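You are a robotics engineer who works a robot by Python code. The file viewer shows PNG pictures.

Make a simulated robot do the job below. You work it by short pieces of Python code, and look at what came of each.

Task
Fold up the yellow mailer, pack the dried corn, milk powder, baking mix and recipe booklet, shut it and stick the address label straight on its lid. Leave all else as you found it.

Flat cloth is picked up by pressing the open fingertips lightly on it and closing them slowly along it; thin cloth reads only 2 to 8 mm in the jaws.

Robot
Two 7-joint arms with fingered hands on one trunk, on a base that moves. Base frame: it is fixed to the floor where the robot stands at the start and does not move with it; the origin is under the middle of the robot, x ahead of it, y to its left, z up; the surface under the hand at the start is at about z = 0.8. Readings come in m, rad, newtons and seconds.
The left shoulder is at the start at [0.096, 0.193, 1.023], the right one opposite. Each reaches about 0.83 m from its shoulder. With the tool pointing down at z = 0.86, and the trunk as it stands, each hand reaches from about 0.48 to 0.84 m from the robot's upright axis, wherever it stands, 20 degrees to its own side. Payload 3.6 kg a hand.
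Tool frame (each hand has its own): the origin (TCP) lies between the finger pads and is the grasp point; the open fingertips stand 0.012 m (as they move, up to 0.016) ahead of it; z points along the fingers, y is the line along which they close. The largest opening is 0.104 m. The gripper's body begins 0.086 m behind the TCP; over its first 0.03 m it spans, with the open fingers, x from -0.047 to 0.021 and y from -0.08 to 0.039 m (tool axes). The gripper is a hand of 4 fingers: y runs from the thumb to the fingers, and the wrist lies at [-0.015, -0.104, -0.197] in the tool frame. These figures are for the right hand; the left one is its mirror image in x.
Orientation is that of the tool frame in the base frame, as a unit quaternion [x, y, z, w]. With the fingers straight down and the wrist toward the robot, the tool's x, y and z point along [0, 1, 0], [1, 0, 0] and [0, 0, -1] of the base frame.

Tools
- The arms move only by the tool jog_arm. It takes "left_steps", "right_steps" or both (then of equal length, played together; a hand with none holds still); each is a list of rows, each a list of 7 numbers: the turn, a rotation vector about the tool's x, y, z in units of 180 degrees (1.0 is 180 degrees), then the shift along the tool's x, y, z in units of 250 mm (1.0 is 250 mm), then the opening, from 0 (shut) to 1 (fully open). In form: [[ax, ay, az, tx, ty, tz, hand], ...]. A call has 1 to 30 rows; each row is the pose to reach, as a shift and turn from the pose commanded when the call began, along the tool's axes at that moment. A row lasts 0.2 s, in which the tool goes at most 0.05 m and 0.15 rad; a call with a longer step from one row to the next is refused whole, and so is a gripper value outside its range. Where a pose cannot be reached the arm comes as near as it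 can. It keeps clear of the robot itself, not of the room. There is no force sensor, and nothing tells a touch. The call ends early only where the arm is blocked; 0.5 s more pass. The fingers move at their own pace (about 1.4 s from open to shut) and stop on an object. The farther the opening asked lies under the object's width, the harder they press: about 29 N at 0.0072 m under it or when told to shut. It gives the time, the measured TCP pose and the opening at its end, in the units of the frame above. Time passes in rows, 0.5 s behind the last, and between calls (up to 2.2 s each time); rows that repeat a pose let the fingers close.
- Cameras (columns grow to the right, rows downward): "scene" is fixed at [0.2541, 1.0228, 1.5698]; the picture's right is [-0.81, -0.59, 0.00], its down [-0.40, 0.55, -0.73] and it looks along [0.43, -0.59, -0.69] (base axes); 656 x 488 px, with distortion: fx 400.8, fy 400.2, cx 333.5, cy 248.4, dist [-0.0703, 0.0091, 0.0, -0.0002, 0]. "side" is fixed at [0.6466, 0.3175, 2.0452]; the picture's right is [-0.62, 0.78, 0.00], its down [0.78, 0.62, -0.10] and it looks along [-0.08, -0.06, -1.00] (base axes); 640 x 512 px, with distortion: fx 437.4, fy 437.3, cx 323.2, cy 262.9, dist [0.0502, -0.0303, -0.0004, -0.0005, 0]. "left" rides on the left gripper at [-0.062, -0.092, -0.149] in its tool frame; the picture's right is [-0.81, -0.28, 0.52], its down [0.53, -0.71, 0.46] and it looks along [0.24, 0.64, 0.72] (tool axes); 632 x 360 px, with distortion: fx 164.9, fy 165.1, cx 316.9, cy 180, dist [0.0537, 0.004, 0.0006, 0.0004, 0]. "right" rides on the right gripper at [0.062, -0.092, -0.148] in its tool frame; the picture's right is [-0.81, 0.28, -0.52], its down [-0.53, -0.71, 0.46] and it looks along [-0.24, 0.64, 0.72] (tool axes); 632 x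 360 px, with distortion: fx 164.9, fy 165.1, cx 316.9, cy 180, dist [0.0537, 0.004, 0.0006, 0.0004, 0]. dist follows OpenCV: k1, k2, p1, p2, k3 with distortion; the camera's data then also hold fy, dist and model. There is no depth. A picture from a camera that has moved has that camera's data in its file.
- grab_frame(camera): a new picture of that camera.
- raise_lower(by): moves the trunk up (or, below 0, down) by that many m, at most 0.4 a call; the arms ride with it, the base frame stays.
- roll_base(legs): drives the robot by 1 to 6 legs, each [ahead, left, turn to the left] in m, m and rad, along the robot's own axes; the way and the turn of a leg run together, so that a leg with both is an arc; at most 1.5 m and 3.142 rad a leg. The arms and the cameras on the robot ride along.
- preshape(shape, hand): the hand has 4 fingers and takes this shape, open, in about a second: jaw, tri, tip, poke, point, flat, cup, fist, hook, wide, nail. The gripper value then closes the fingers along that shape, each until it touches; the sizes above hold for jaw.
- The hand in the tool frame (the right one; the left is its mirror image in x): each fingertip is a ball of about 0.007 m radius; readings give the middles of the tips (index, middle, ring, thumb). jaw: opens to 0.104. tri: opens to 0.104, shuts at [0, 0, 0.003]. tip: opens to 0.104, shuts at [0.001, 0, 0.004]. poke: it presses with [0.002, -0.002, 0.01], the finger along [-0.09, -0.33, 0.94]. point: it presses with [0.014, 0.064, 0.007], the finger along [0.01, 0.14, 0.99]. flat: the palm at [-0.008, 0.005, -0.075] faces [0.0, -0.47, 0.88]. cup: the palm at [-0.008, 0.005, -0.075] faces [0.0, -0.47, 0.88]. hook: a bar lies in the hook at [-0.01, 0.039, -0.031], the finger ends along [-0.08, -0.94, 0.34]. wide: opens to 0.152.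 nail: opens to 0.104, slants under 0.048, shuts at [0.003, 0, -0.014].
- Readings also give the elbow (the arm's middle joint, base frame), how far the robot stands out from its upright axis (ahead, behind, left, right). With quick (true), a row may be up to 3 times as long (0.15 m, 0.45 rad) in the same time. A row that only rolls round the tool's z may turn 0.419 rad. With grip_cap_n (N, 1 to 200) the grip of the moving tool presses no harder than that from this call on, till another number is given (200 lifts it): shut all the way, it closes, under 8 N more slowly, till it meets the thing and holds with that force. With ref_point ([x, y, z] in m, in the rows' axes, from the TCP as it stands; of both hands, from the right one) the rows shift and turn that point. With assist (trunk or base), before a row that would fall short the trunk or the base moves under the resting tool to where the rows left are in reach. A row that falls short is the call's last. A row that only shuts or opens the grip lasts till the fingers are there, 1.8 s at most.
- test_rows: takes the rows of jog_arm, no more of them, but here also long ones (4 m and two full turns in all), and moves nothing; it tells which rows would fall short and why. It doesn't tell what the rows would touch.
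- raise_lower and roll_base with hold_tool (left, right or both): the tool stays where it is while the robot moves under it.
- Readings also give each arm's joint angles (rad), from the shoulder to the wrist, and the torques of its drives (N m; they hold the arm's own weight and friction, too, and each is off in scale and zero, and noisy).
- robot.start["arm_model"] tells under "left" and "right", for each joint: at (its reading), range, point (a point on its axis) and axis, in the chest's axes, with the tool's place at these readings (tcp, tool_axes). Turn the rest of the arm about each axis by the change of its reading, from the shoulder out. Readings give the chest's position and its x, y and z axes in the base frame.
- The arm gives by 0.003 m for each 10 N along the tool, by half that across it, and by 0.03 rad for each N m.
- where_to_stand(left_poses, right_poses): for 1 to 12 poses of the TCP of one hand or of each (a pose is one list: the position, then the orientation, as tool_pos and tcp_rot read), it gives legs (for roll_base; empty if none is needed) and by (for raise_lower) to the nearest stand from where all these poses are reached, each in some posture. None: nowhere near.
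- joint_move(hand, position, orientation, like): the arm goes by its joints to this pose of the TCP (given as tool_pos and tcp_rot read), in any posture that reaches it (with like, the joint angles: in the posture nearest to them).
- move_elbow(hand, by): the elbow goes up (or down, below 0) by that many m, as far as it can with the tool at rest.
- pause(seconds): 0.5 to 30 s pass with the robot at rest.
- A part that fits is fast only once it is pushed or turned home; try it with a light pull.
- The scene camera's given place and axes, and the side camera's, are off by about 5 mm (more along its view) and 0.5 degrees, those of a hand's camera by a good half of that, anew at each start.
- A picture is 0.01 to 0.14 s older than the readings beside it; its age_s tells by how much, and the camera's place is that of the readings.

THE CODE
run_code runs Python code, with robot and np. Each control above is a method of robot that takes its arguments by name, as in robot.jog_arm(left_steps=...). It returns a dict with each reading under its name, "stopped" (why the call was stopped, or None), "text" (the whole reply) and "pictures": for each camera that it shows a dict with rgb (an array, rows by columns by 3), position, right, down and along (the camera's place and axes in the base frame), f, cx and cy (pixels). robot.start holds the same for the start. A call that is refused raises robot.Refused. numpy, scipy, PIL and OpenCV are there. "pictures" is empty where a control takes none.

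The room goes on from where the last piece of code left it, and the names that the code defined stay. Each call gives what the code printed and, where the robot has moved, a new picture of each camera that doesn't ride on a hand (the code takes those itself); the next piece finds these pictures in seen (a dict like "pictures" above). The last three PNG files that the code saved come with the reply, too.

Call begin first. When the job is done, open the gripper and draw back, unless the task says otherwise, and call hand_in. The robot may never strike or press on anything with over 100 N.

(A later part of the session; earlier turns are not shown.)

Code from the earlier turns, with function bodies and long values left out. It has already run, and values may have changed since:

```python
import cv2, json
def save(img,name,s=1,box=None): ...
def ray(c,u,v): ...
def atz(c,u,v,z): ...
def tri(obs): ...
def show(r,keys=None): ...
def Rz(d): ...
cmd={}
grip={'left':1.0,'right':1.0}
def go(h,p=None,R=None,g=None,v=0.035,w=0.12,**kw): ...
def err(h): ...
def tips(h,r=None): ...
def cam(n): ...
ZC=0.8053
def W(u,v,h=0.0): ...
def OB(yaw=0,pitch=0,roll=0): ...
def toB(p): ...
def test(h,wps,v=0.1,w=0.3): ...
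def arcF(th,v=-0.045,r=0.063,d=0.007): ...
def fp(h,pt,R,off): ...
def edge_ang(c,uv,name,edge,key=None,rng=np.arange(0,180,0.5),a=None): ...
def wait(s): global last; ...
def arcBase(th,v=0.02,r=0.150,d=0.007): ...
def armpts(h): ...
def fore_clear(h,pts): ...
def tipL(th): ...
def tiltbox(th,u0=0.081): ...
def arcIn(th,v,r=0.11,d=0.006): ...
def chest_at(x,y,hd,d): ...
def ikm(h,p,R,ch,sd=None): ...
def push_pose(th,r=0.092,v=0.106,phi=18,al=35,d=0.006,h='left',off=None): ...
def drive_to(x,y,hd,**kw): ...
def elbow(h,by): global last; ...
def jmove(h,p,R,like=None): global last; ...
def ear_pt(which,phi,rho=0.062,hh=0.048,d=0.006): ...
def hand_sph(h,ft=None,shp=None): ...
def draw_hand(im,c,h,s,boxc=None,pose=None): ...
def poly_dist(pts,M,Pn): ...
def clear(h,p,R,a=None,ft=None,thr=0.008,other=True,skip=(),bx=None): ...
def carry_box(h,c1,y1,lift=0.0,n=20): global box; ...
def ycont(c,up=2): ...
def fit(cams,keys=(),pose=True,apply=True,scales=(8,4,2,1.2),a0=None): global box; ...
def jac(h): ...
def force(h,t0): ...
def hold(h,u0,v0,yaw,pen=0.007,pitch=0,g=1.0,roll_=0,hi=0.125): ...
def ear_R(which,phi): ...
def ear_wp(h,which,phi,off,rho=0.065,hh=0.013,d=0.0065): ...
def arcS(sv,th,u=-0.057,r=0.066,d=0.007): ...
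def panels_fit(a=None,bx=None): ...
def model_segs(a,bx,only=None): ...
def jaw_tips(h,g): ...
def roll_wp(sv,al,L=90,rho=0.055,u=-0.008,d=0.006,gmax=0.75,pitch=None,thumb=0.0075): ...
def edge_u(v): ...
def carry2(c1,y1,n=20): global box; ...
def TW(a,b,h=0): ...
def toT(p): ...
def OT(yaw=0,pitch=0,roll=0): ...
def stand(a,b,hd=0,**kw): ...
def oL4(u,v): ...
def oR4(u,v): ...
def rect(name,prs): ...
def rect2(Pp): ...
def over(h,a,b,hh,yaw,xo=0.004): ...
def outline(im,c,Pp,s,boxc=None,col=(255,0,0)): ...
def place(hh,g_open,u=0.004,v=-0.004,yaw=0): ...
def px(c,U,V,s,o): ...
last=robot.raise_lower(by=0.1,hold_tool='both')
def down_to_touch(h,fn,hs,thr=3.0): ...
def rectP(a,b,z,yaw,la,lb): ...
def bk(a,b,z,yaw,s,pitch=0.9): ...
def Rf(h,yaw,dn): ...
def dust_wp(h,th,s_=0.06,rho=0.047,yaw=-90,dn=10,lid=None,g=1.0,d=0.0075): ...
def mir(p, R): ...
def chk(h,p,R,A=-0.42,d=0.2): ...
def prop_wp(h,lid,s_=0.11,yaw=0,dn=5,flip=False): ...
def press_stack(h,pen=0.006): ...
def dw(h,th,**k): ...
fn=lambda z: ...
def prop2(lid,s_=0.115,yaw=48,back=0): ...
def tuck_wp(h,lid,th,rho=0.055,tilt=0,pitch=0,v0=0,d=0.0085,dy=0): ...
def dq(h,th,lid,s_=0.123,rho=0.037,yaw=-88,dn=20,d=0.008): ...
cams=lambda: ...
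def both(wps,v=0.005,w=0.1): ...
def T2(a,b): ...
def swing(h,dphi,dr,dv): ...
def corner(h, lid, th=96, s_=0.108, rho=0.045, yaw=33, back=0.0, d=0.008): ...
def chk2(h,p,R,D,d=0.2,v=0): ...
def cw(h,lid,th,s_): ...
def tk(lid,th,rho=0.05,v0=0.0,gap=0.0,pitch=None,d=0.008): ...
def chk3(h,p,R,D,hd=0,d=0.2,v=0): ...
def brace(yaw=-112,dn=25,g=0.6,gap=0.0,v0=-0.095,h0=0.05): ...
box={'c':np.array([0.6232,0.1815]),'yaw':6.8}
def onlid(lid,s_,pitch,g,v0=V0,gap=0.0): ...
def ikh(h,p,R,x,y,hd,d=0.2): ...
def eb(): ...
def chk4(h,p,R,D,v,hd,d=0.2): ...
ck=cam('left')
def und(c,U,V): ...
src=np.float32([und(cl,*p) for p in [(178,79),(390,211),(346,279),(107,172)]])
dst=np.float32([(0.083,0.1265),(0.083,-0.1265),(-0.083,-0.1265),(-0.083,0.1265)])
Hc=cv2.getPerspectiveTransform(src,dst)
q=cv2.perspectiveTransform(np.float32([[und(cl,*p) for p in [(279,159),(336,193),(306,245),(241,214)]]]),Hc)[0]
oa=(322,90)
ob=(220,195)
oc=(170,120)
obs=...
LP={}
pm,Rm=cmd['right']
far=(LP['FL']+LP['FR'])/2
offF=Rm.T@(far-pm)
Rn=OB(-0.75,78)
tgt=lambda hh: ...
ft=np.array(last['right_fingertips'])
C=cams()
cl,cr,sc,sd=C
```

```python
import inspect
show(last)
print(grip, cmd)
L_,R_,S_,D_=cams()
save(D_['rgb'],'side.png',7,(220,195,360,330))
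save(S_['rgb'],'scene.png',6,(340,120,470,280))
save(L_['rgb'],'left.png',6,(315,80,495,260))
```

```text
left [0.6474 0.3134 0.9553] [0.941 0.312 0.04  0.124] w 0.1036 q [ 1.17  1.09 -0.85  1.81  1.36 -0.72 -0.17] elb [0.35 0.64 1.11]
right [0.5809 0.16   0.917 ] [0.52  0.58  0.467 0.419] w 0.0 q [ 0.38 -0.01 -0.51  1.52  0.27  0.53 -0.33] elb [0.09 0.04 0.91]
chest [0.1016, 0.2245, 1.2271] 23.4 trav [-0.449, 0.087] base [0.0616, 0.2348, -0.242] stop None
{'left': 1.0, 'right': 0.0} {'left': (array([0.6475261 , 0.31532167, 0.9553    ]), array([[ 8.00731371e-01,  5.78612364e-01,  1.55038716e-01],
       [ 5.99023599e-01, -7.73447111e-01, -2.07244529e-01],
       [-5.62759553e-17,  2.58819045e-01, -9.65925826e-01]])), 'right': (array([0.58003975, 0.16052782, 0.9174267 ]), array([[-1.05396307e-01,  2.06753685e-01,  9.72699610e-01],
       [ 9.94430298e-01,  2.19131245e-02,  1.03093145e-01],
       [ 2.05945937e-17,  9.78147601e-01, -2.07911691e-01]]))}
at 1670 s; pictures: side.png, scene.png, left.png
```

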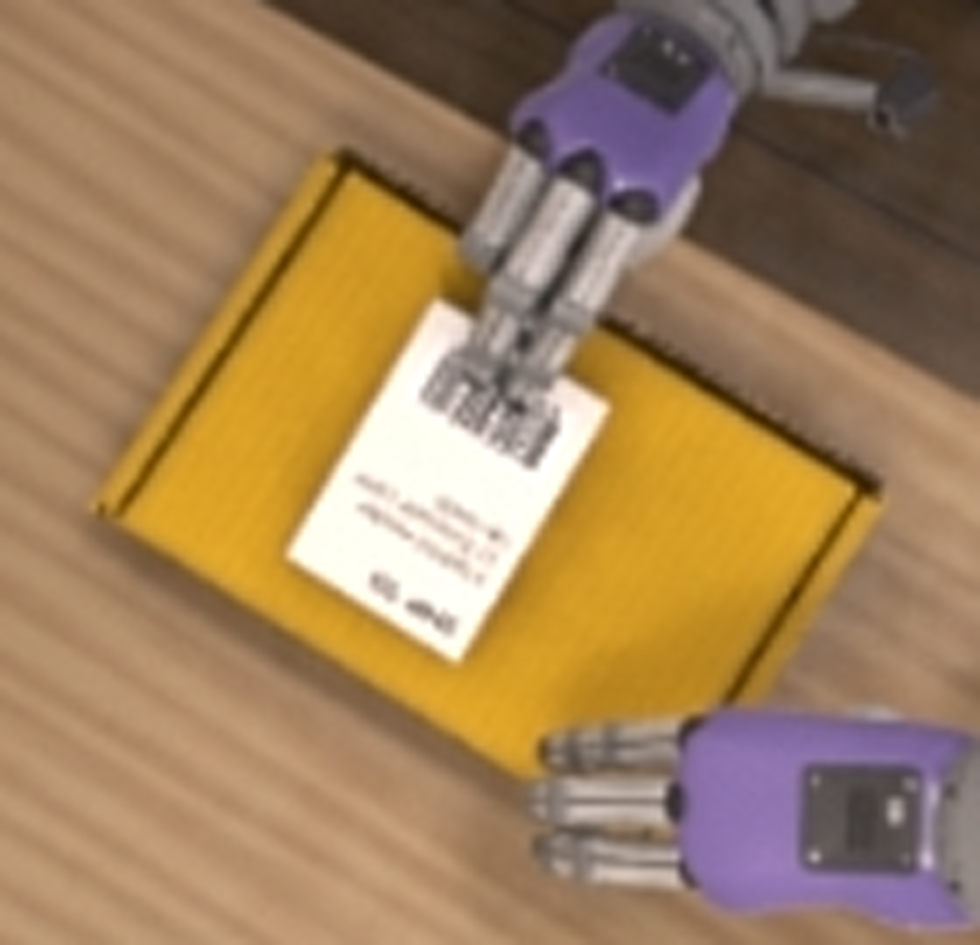

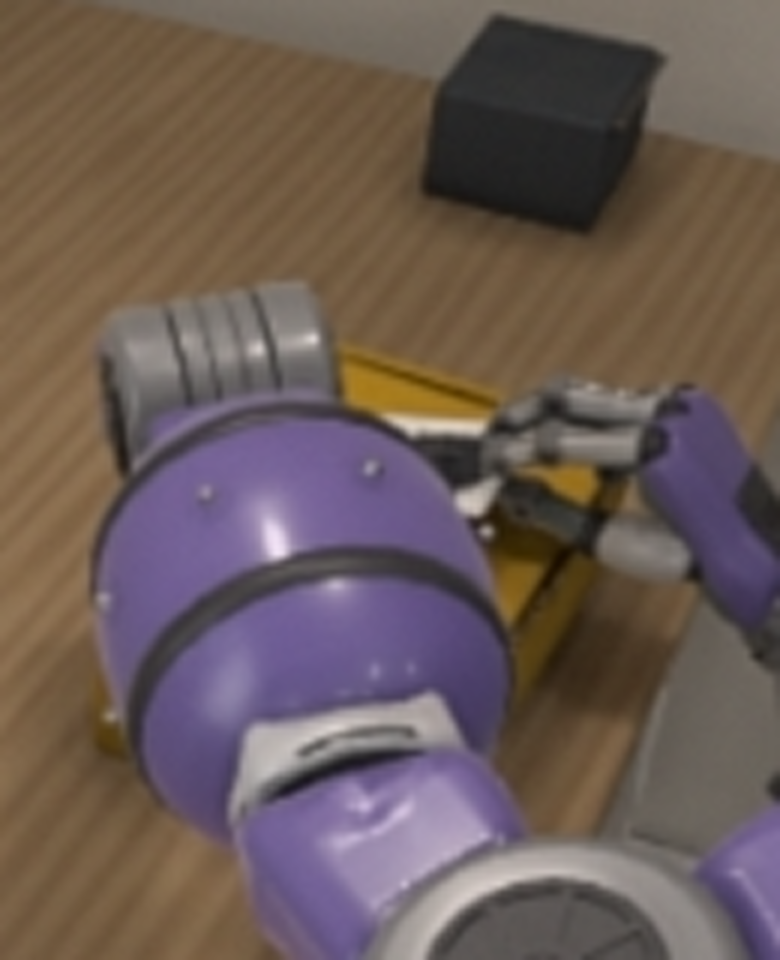

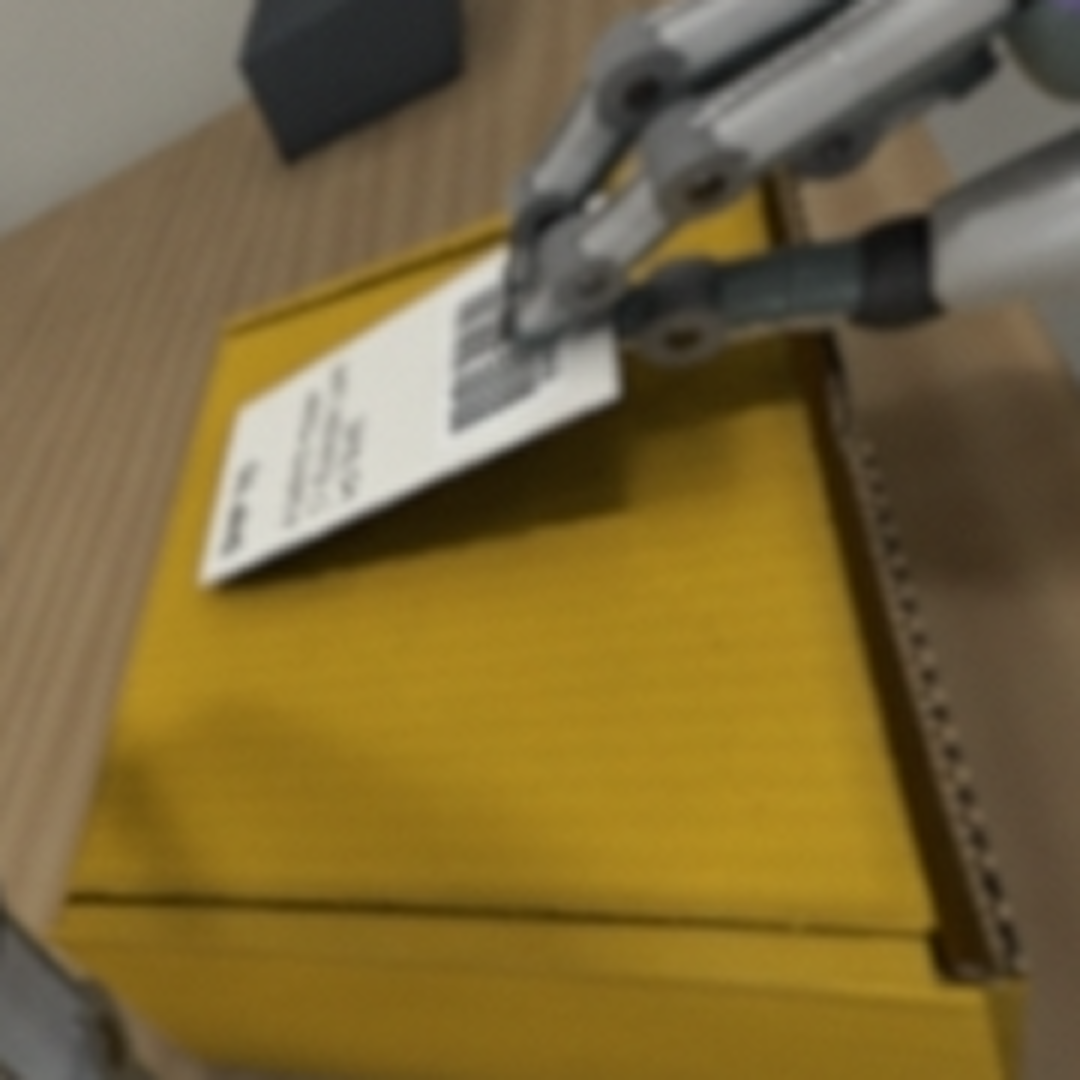

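```python
grip['right']=0
go('right',*tgt(0.086),v=0.003);t0=last['right_joint torques']
for hh in (0.084,0.082,0.081):
    go('right',*tgt(hh),v=0.002);print(hh,err('right'),force('right',t0))
L_,R_,S_,D_=cams()
save(D_['rgb'],'side.png',7,(220,195,360,330))
save(L_['rgb'],'left.png',6,(315,80,495,260))
save(R_['rgb'],'right.png',2)
```

```text
0.084 (array([-0. , -1.2, -0.7]), array([-0.1,  0.1,  0.1])) [ 0.4 -0.2 -0.5]
0.082 (array([ 0.2, -1.4, -0. ]), array([-0.1,  0.1,  0.1])) [ 0.2  0.1 -0.1]
0.081 (array([ 0.2, -0.1, -1.8]), array([-0.1,  0.2,  0.1])) [-0.   0.3 -0.3]
at 1673 s; pictures: scene, side, side.png, left.png, right.png
```

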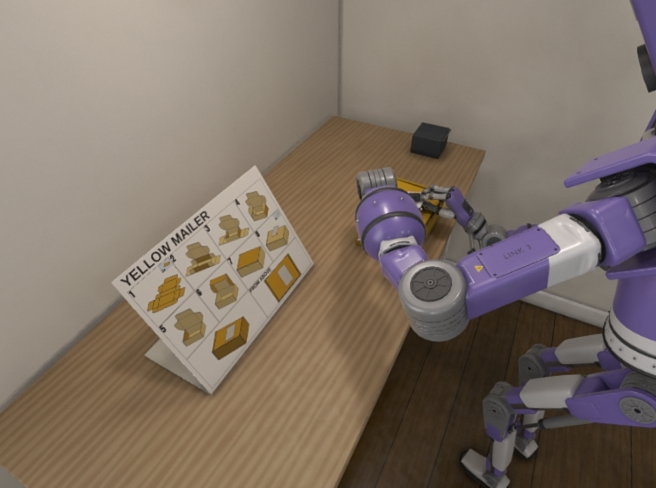

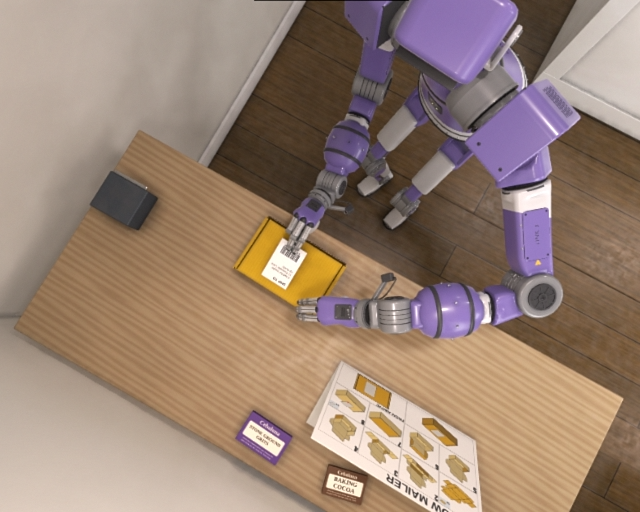

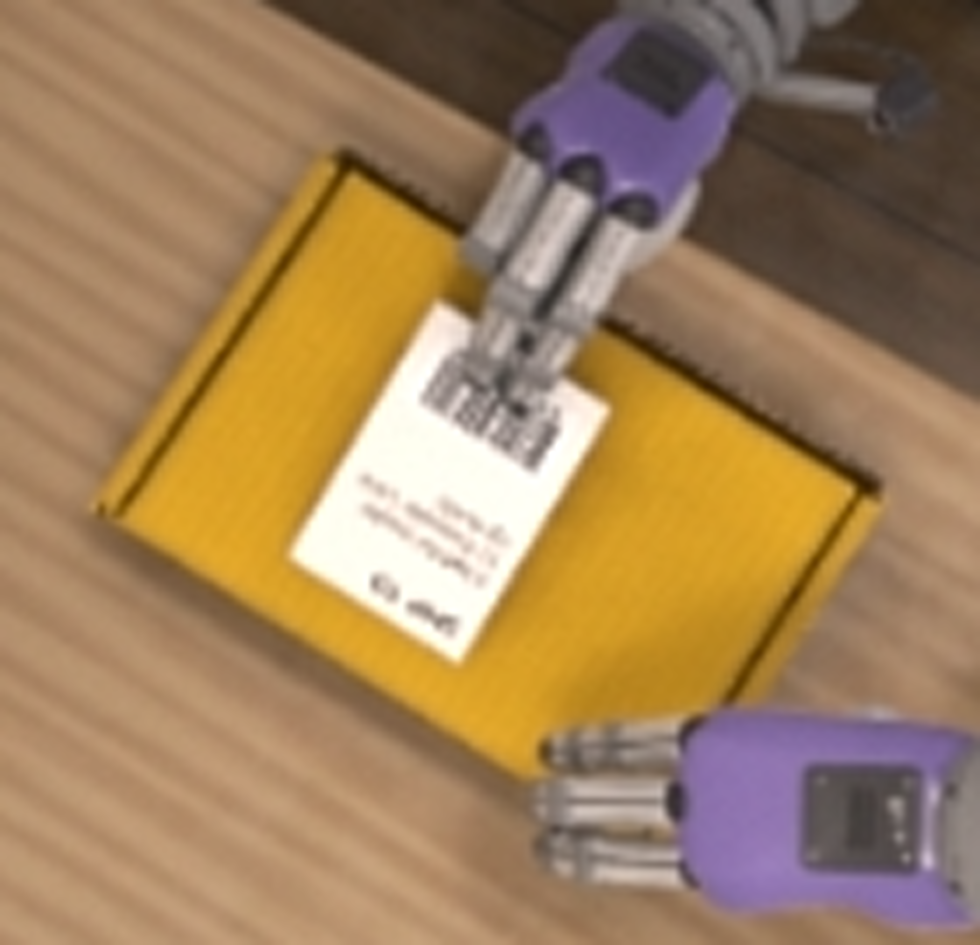

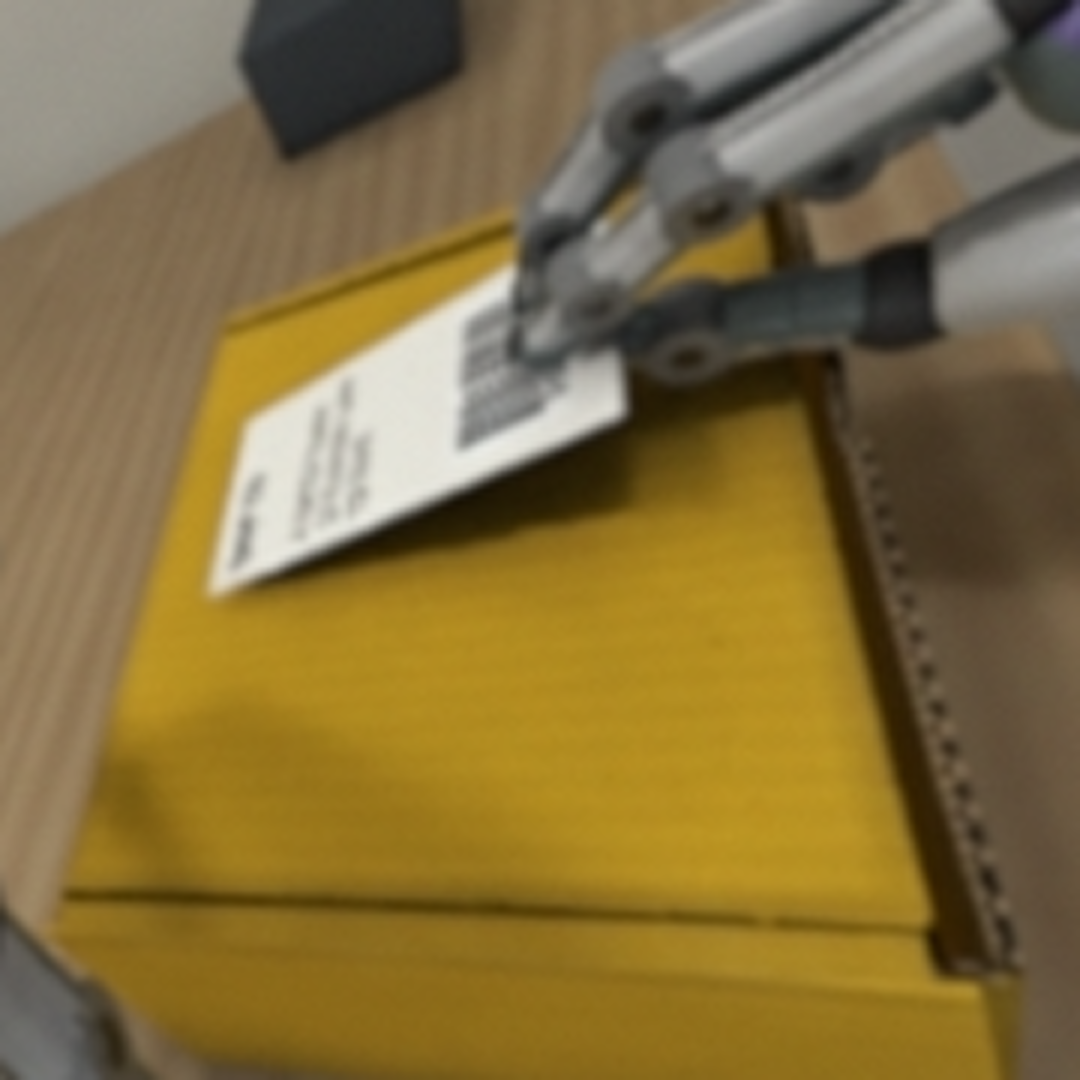

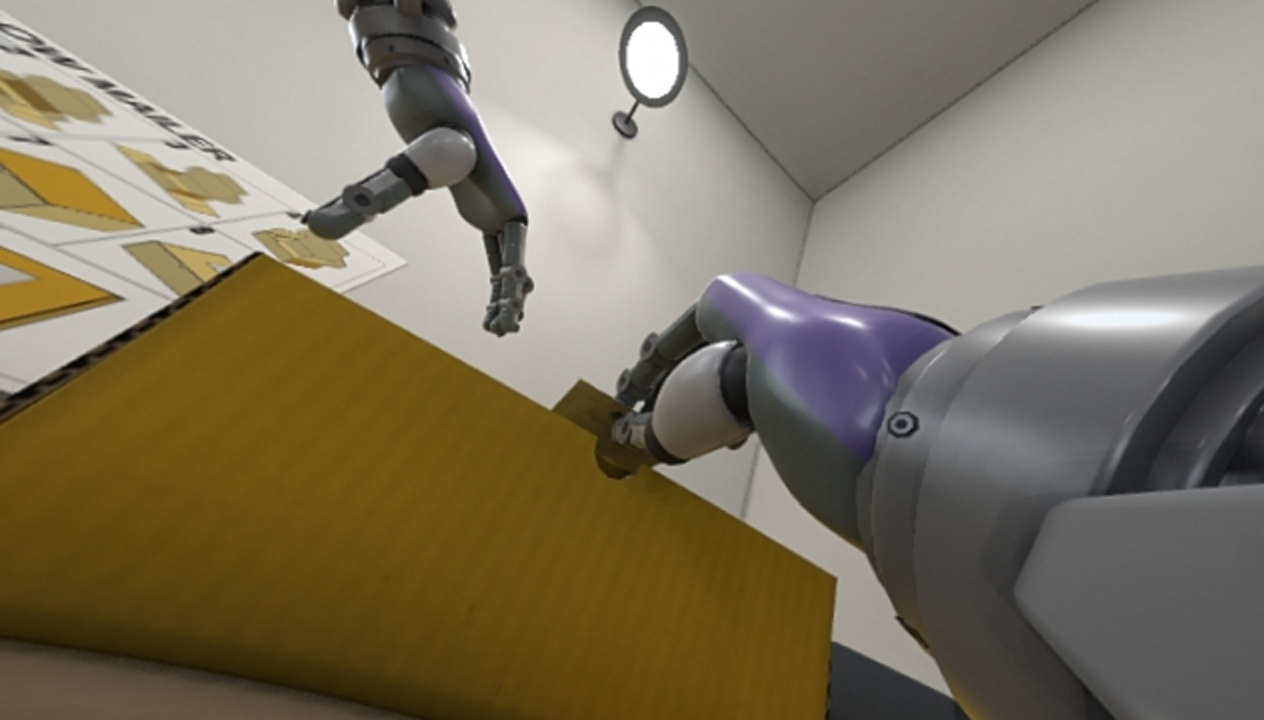

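```python
print(test('left',[(W(0.054,-0.017,0.135),OB(-90),0.42),(W(0.054,-0.017,0.095),OB(-90),0.42)]))
go('left',W(0.054,0.02,0.15),OB(-90),0.42,v=0.025)
go('left',W(0.054,-0.017,0.112),OB(-90),0.42,v=0.015)
print(err('left'),tips('left'))
L_,R_,S_,D_=cams()
save(D_['rgb'],'side.png',7,(220,195,360,330))
save(L_['rgb'],'left.png',2)
save(S_['rgb'],'scene.png',6,(340,120,470,280))
```

```text
3 every row is in reach
left fingertips at the last pose, as now bent (base frame): [[0.68, 0.113, 0.897], [0.697, 0.114, 0.896], [0.714, 0.115, 0.9], [0.672, 0.23, 0.898]]
{'stopped': None, 'text': 'every row is in reach\nleft fingertips at the last pose, as now bent (base frame): [[0.68, 0.113, 0.897], [0.697, 0.114, 0.896], [0.714, 0.115, 0.9], [0.672, 0.23, 0.898]]', 'every row is in reach': '', 'left fingertips at the last pose, as now bent (base frame)': [[0.68, 0.113, 0.897], [0.697, 0.114, 0.896], [0.714, 0.115, 0.9], [0.672, 0.23, 0.898]], 'pictures': {}}
(array([-0.1, -0.1, -1.7]), array([0.2, 0. , 0.3])) [[0.6765327  0.1406155  0.91137959]
 [0.69387348 0.14378816 0.91088795]
 [0.70925469 0.14408098 0.91418533]
 [0.6754693  0.19923293 0.91191389]]
at 1676 s; pictures: scene, side, side.png, left.png, scene.png
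```

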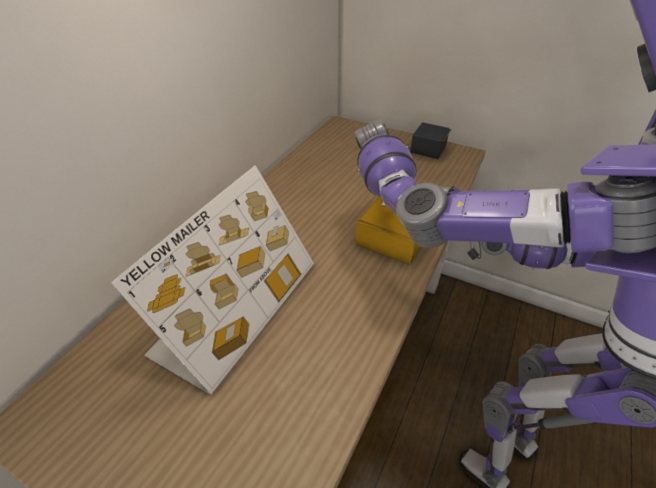

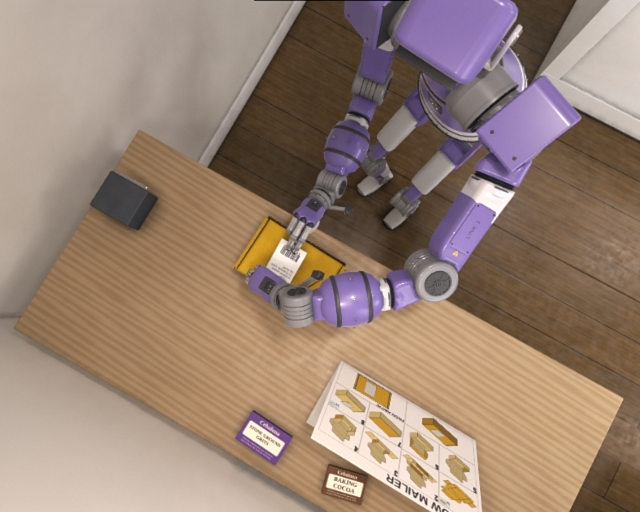

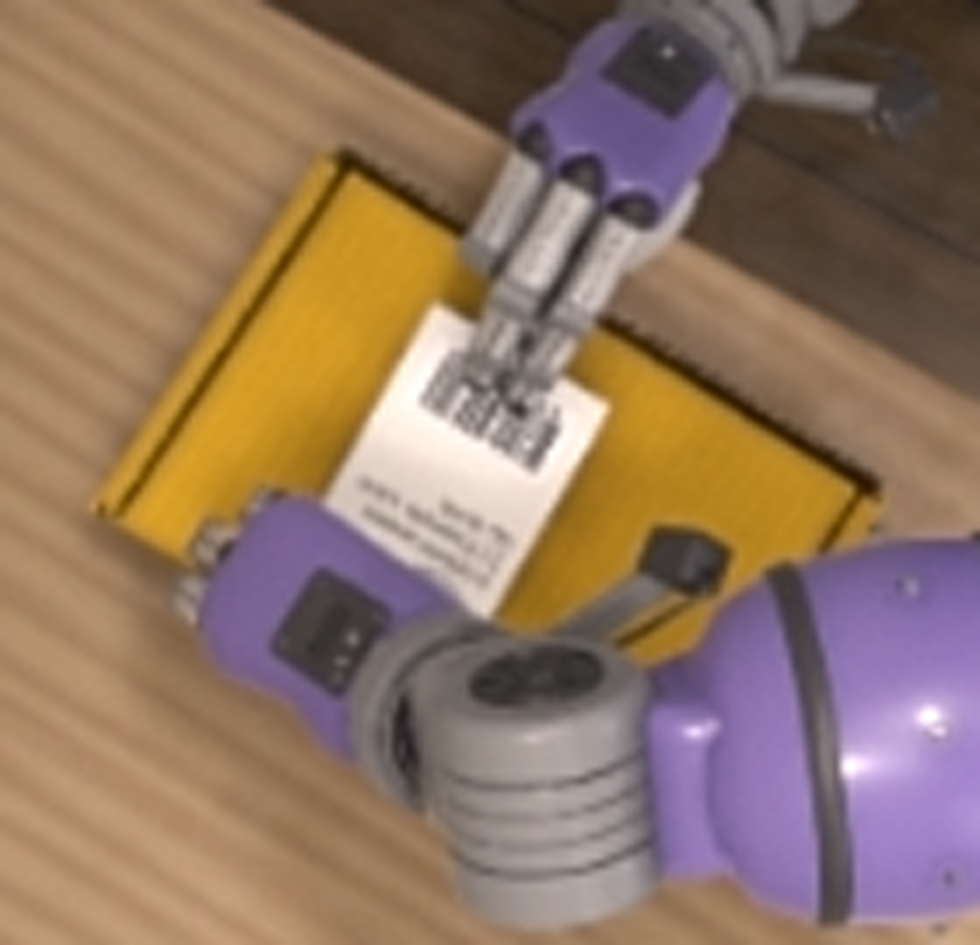

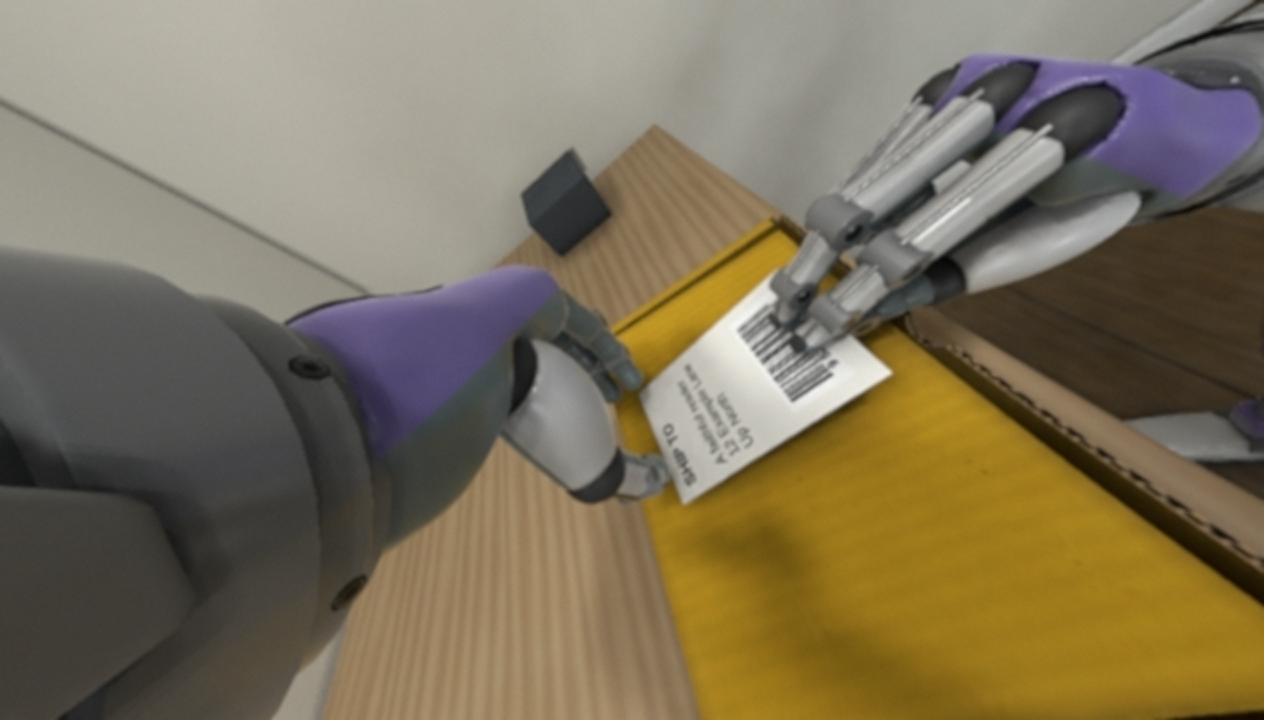

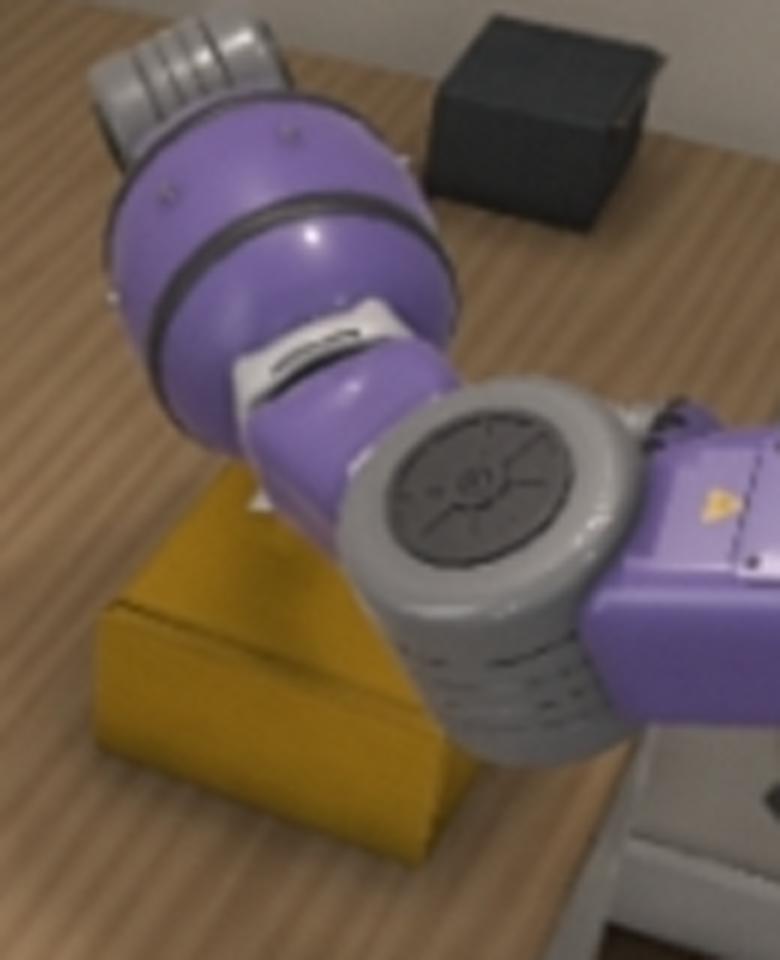

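```python
fn=lambda z:(W(0.052,-0.017,z),OB(-90))
z=down_to_touch('left',fn,[0.106,0.101,0.099,0.097,0.095,0.093,0.091,0.089,0.087],thr=4.0)
print(z,[np.round(toB(t),4) for t in tips('left')])
L_,R_,S_,D_=cams()
save(D_['rgb'],'side.png',7,(220,195,360,330))
save(L_['rgb'],'left.png',6,(280,100,480,280))
```

```text
0.101 [ 1.8  0.4 -0.7] [-0.2  0.3  0.9]
0.099 [0.2 0.2 0.6] [-0.7  0.6  1.1]
0.097 [-0.   0.3  1.1] [-0.2  0.4  0.8]
0.095 [ 1.2  0.7 -0.3] [ 0.1 -0.1 -0. ]
0.093 [-0.4 -0.7  0.6] [ 0.2 -0.2 -1.8]
0.091 [ 0.4 -0.6  1.7] [-1.1  1.4 -3.9]
0.089 [ 0.2 -1.1  3.4] [-3.   1.7 -7.8]
0.089 [array([ 0.0461, -0.0467,  0.0888]), array([ 0.0639, -0.0469,  0.0881]), array([ 0.0792, -0.0484,  0.0914]), array([0.0522, 0.0104, 0.0884])]
at 1680 s; pictures: scene, side, side.png, left.png
```

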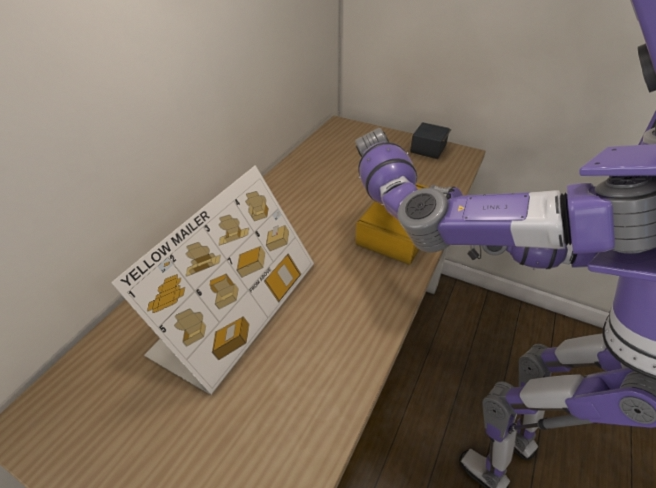

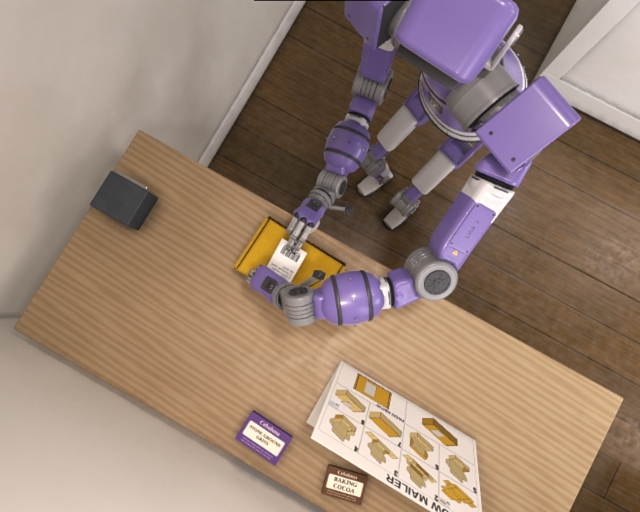

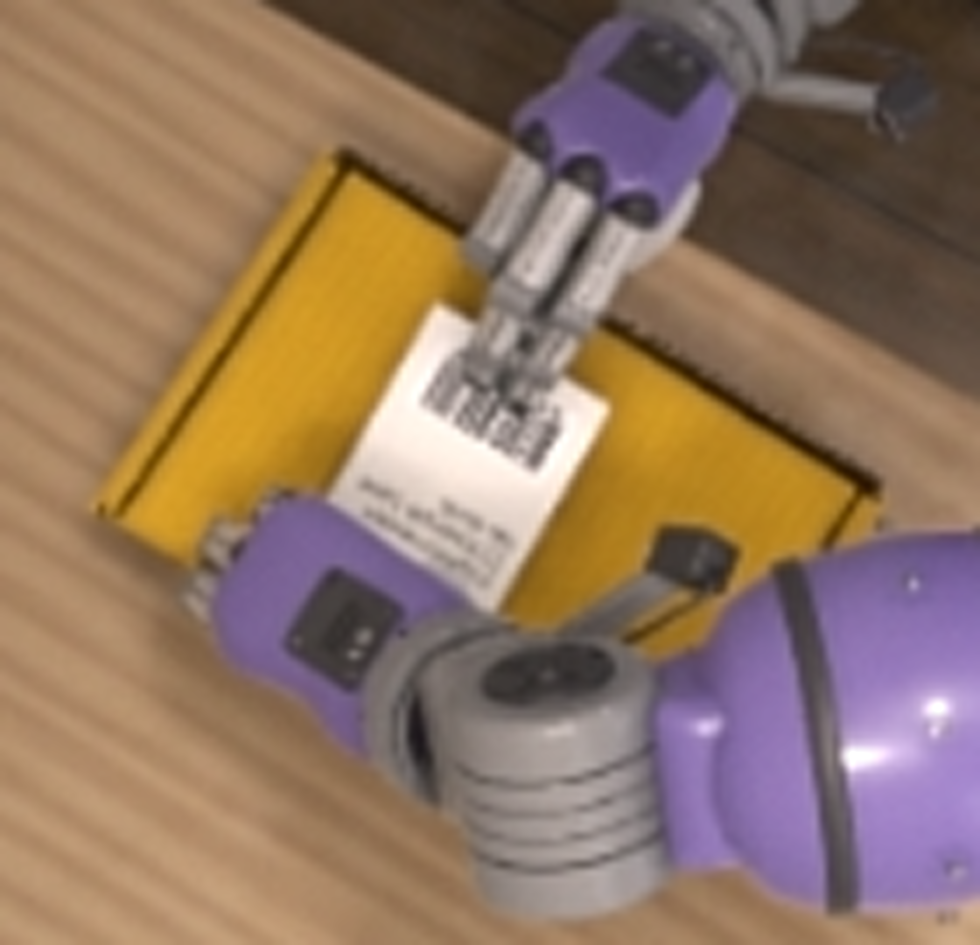

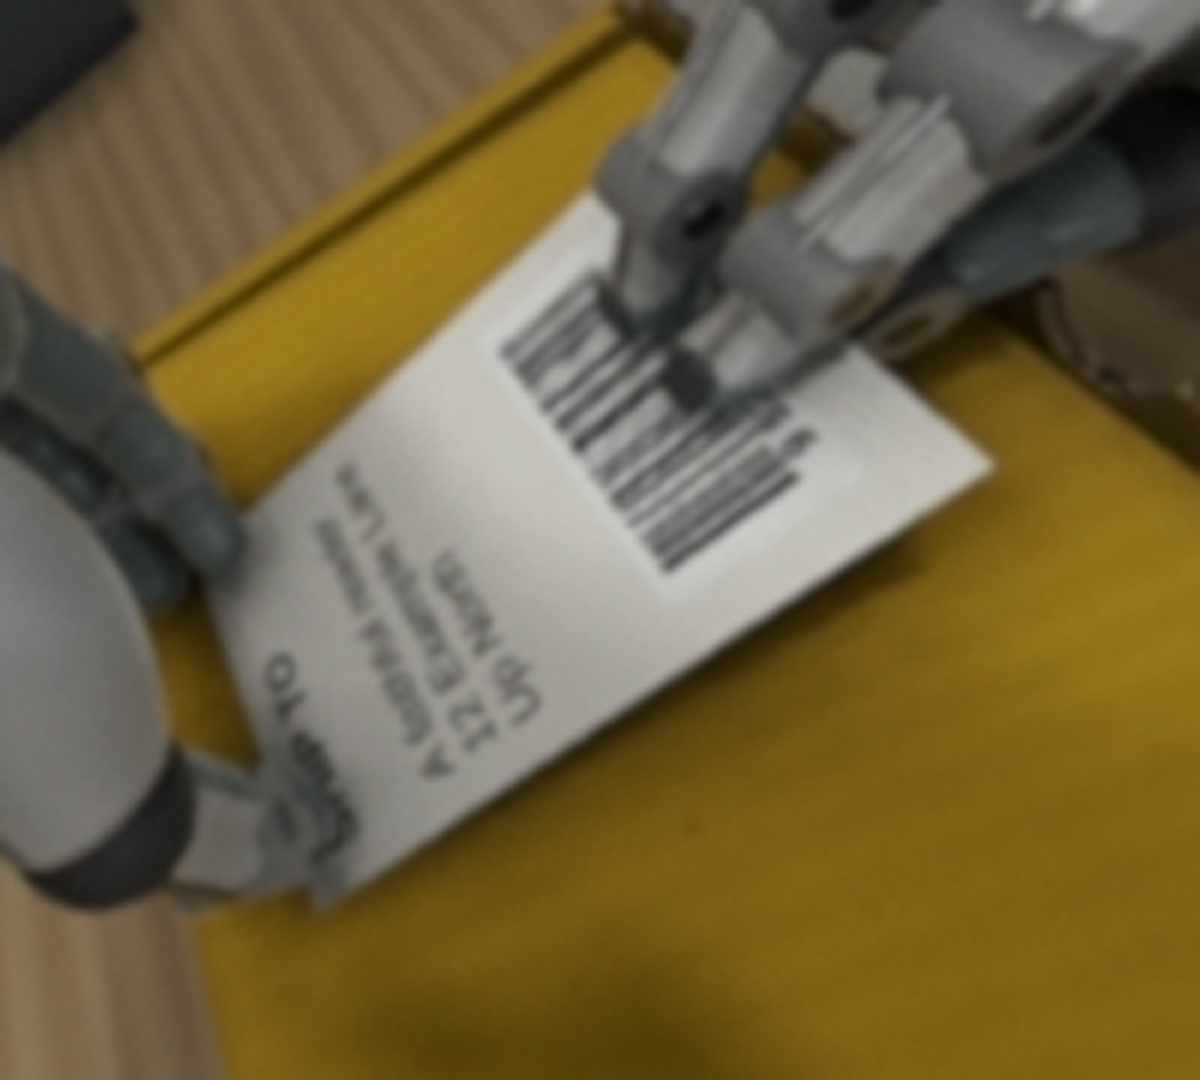

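```python
p0,R0=cmd['right']
U=Rz(box['yaw'])@np.array([1,0,0.]);Z=np.array([0,0,1.])
t0=last['right_joint torques']
go('right',p0+0.002*Z,R0,0.07,v=0.003,grip_cap_n=200)
wait(0.6);show(last);print(force('right',t0))
go('right',p0+0.003*Z-0.012*U,R0,0.07,v=0.003);print(err('right'),force('right',t0))
L1=cam('left');save(L1['rgb'],'left0.png',5,(280,100,480,280))
go('right',p0+0.004*Z-0.04*U,R0,0.07,v=0.004);print(err('right'),force('right',t0))
wait(0.6)
L_,R_,S_,D_=cams()
save(D_['rgb'],'side.png',7,(220,195,360,330))
save(L_['rgb'],'left.png',5,(280,100,480,280))
```

```text
left [0.6774 0.1709 0.8983] [0.998 0.063 0.002 0.003] w 0.0436 q [ 1.49  0.44 -1.03  1.08  1.49 -1.13 -0.8 ] elb [0.45 0.45 1.09]
right [0.5805 0.1611 0.9115] [0.519 0.579 0.468 0.42 ] w 0.0059 q [ 0.38 -0.   -0.51  1.5   0.27  0.55 -0.32] elb [0.1  0.05 0.91]
chest [0.1018, 0.2255, 1.2271] 23.3 trav [-0.449, 0.087] base [0.0616, 0.2348, -0.242] stop None
[ 0.6 -0.5 -0.6]
(array([-0.6, -1.3, -1.3]), array([-0.1,  0.2,  0.1])) [-0.8  0.1 -0.9]
(array([-0.2, -0.1, -0.1]), array([-0.1,  0.2,  0.1])) [-8.1 -1.  -2.4]
at 1686 s; pictures: scene, side, left0.png, side.png, left.png
```

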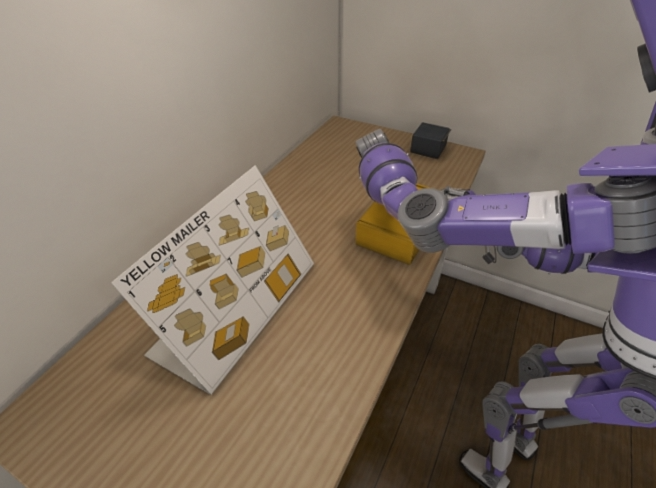

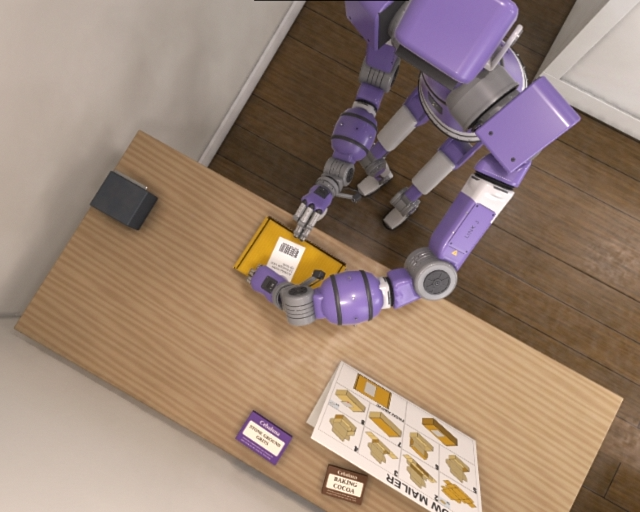

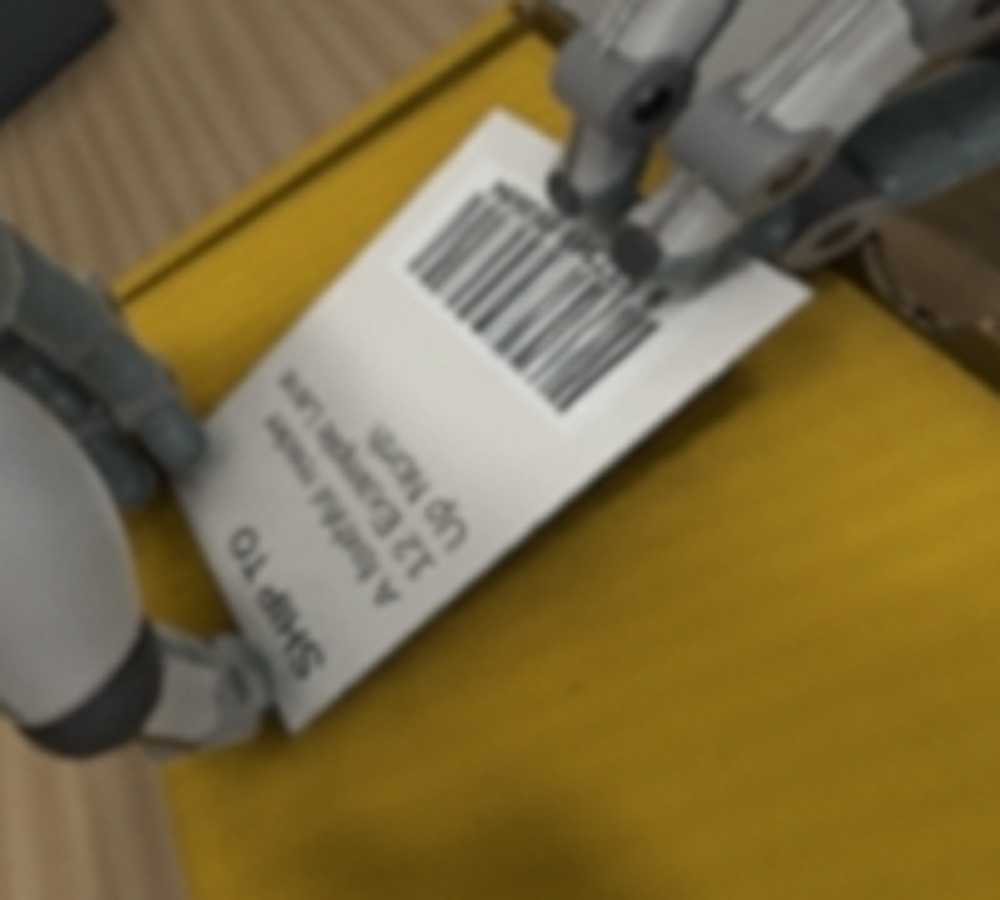

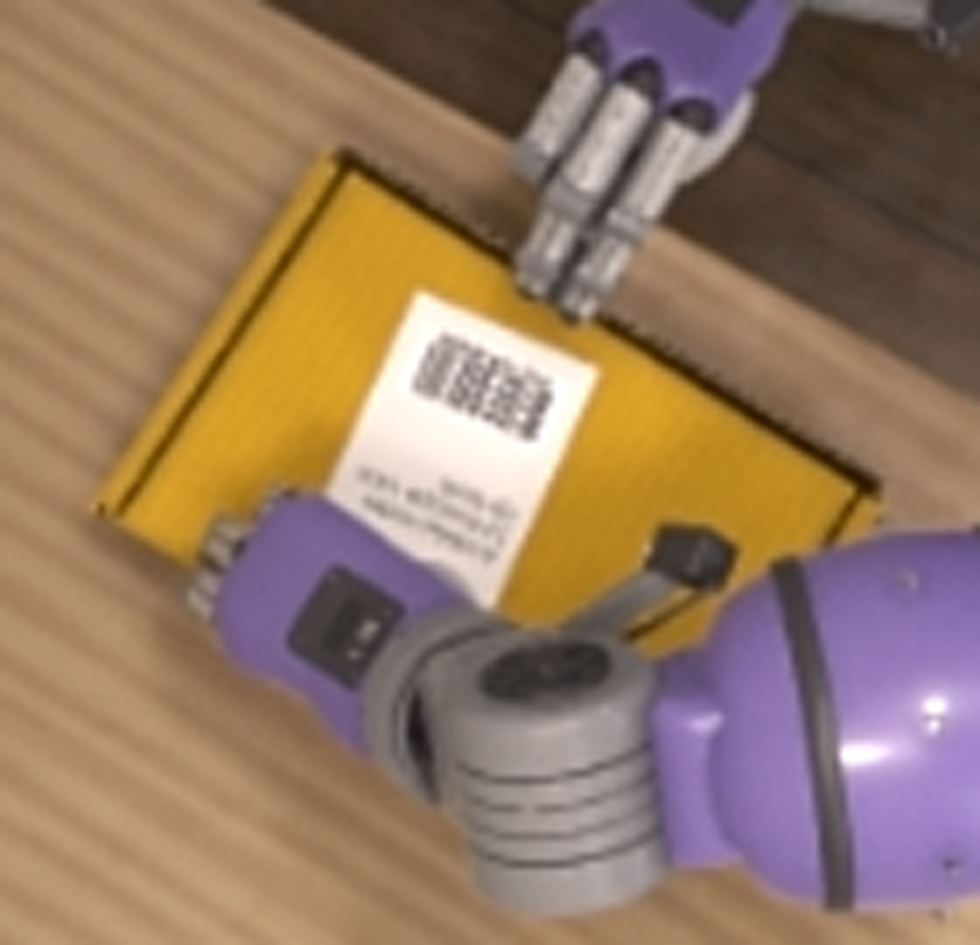

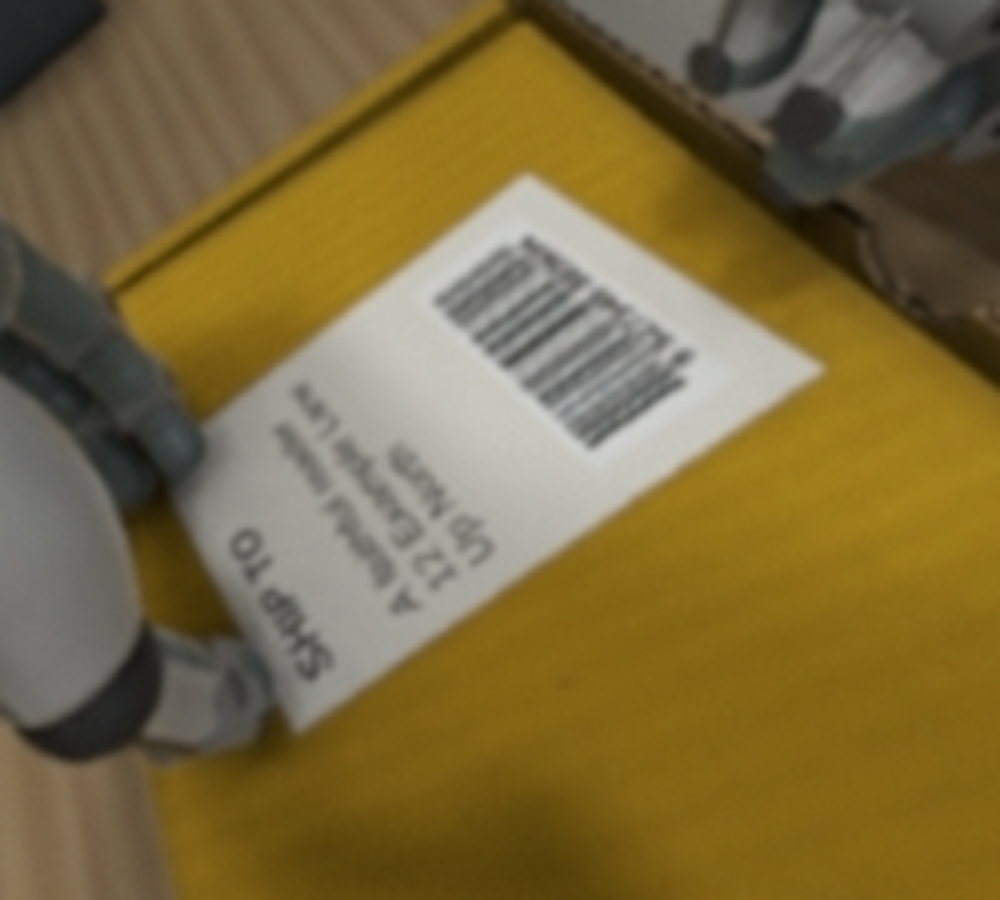

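```python
go('left',W(0.052,-0.017,0.12),OB(-90),v=0.01)
go('right',p0+0.03*Z-0.05*U,R0,0.07,v=0.015)
go('left',W(0.04,0.13,0.15),OB(-60,15),v=0.03)
L_,R_,S_,D_=cams()
save(D_['rgb'],'side.png',7,(220,195,360,330))
save(L_['rgb'],'left.png',6,(315,80,495,260))
save(S_['rgb'],'scene.png',6,(340,120,470,280))
```

```text
at 1692 s; pictures: scene, side, side.png, left.png, scene.png
```

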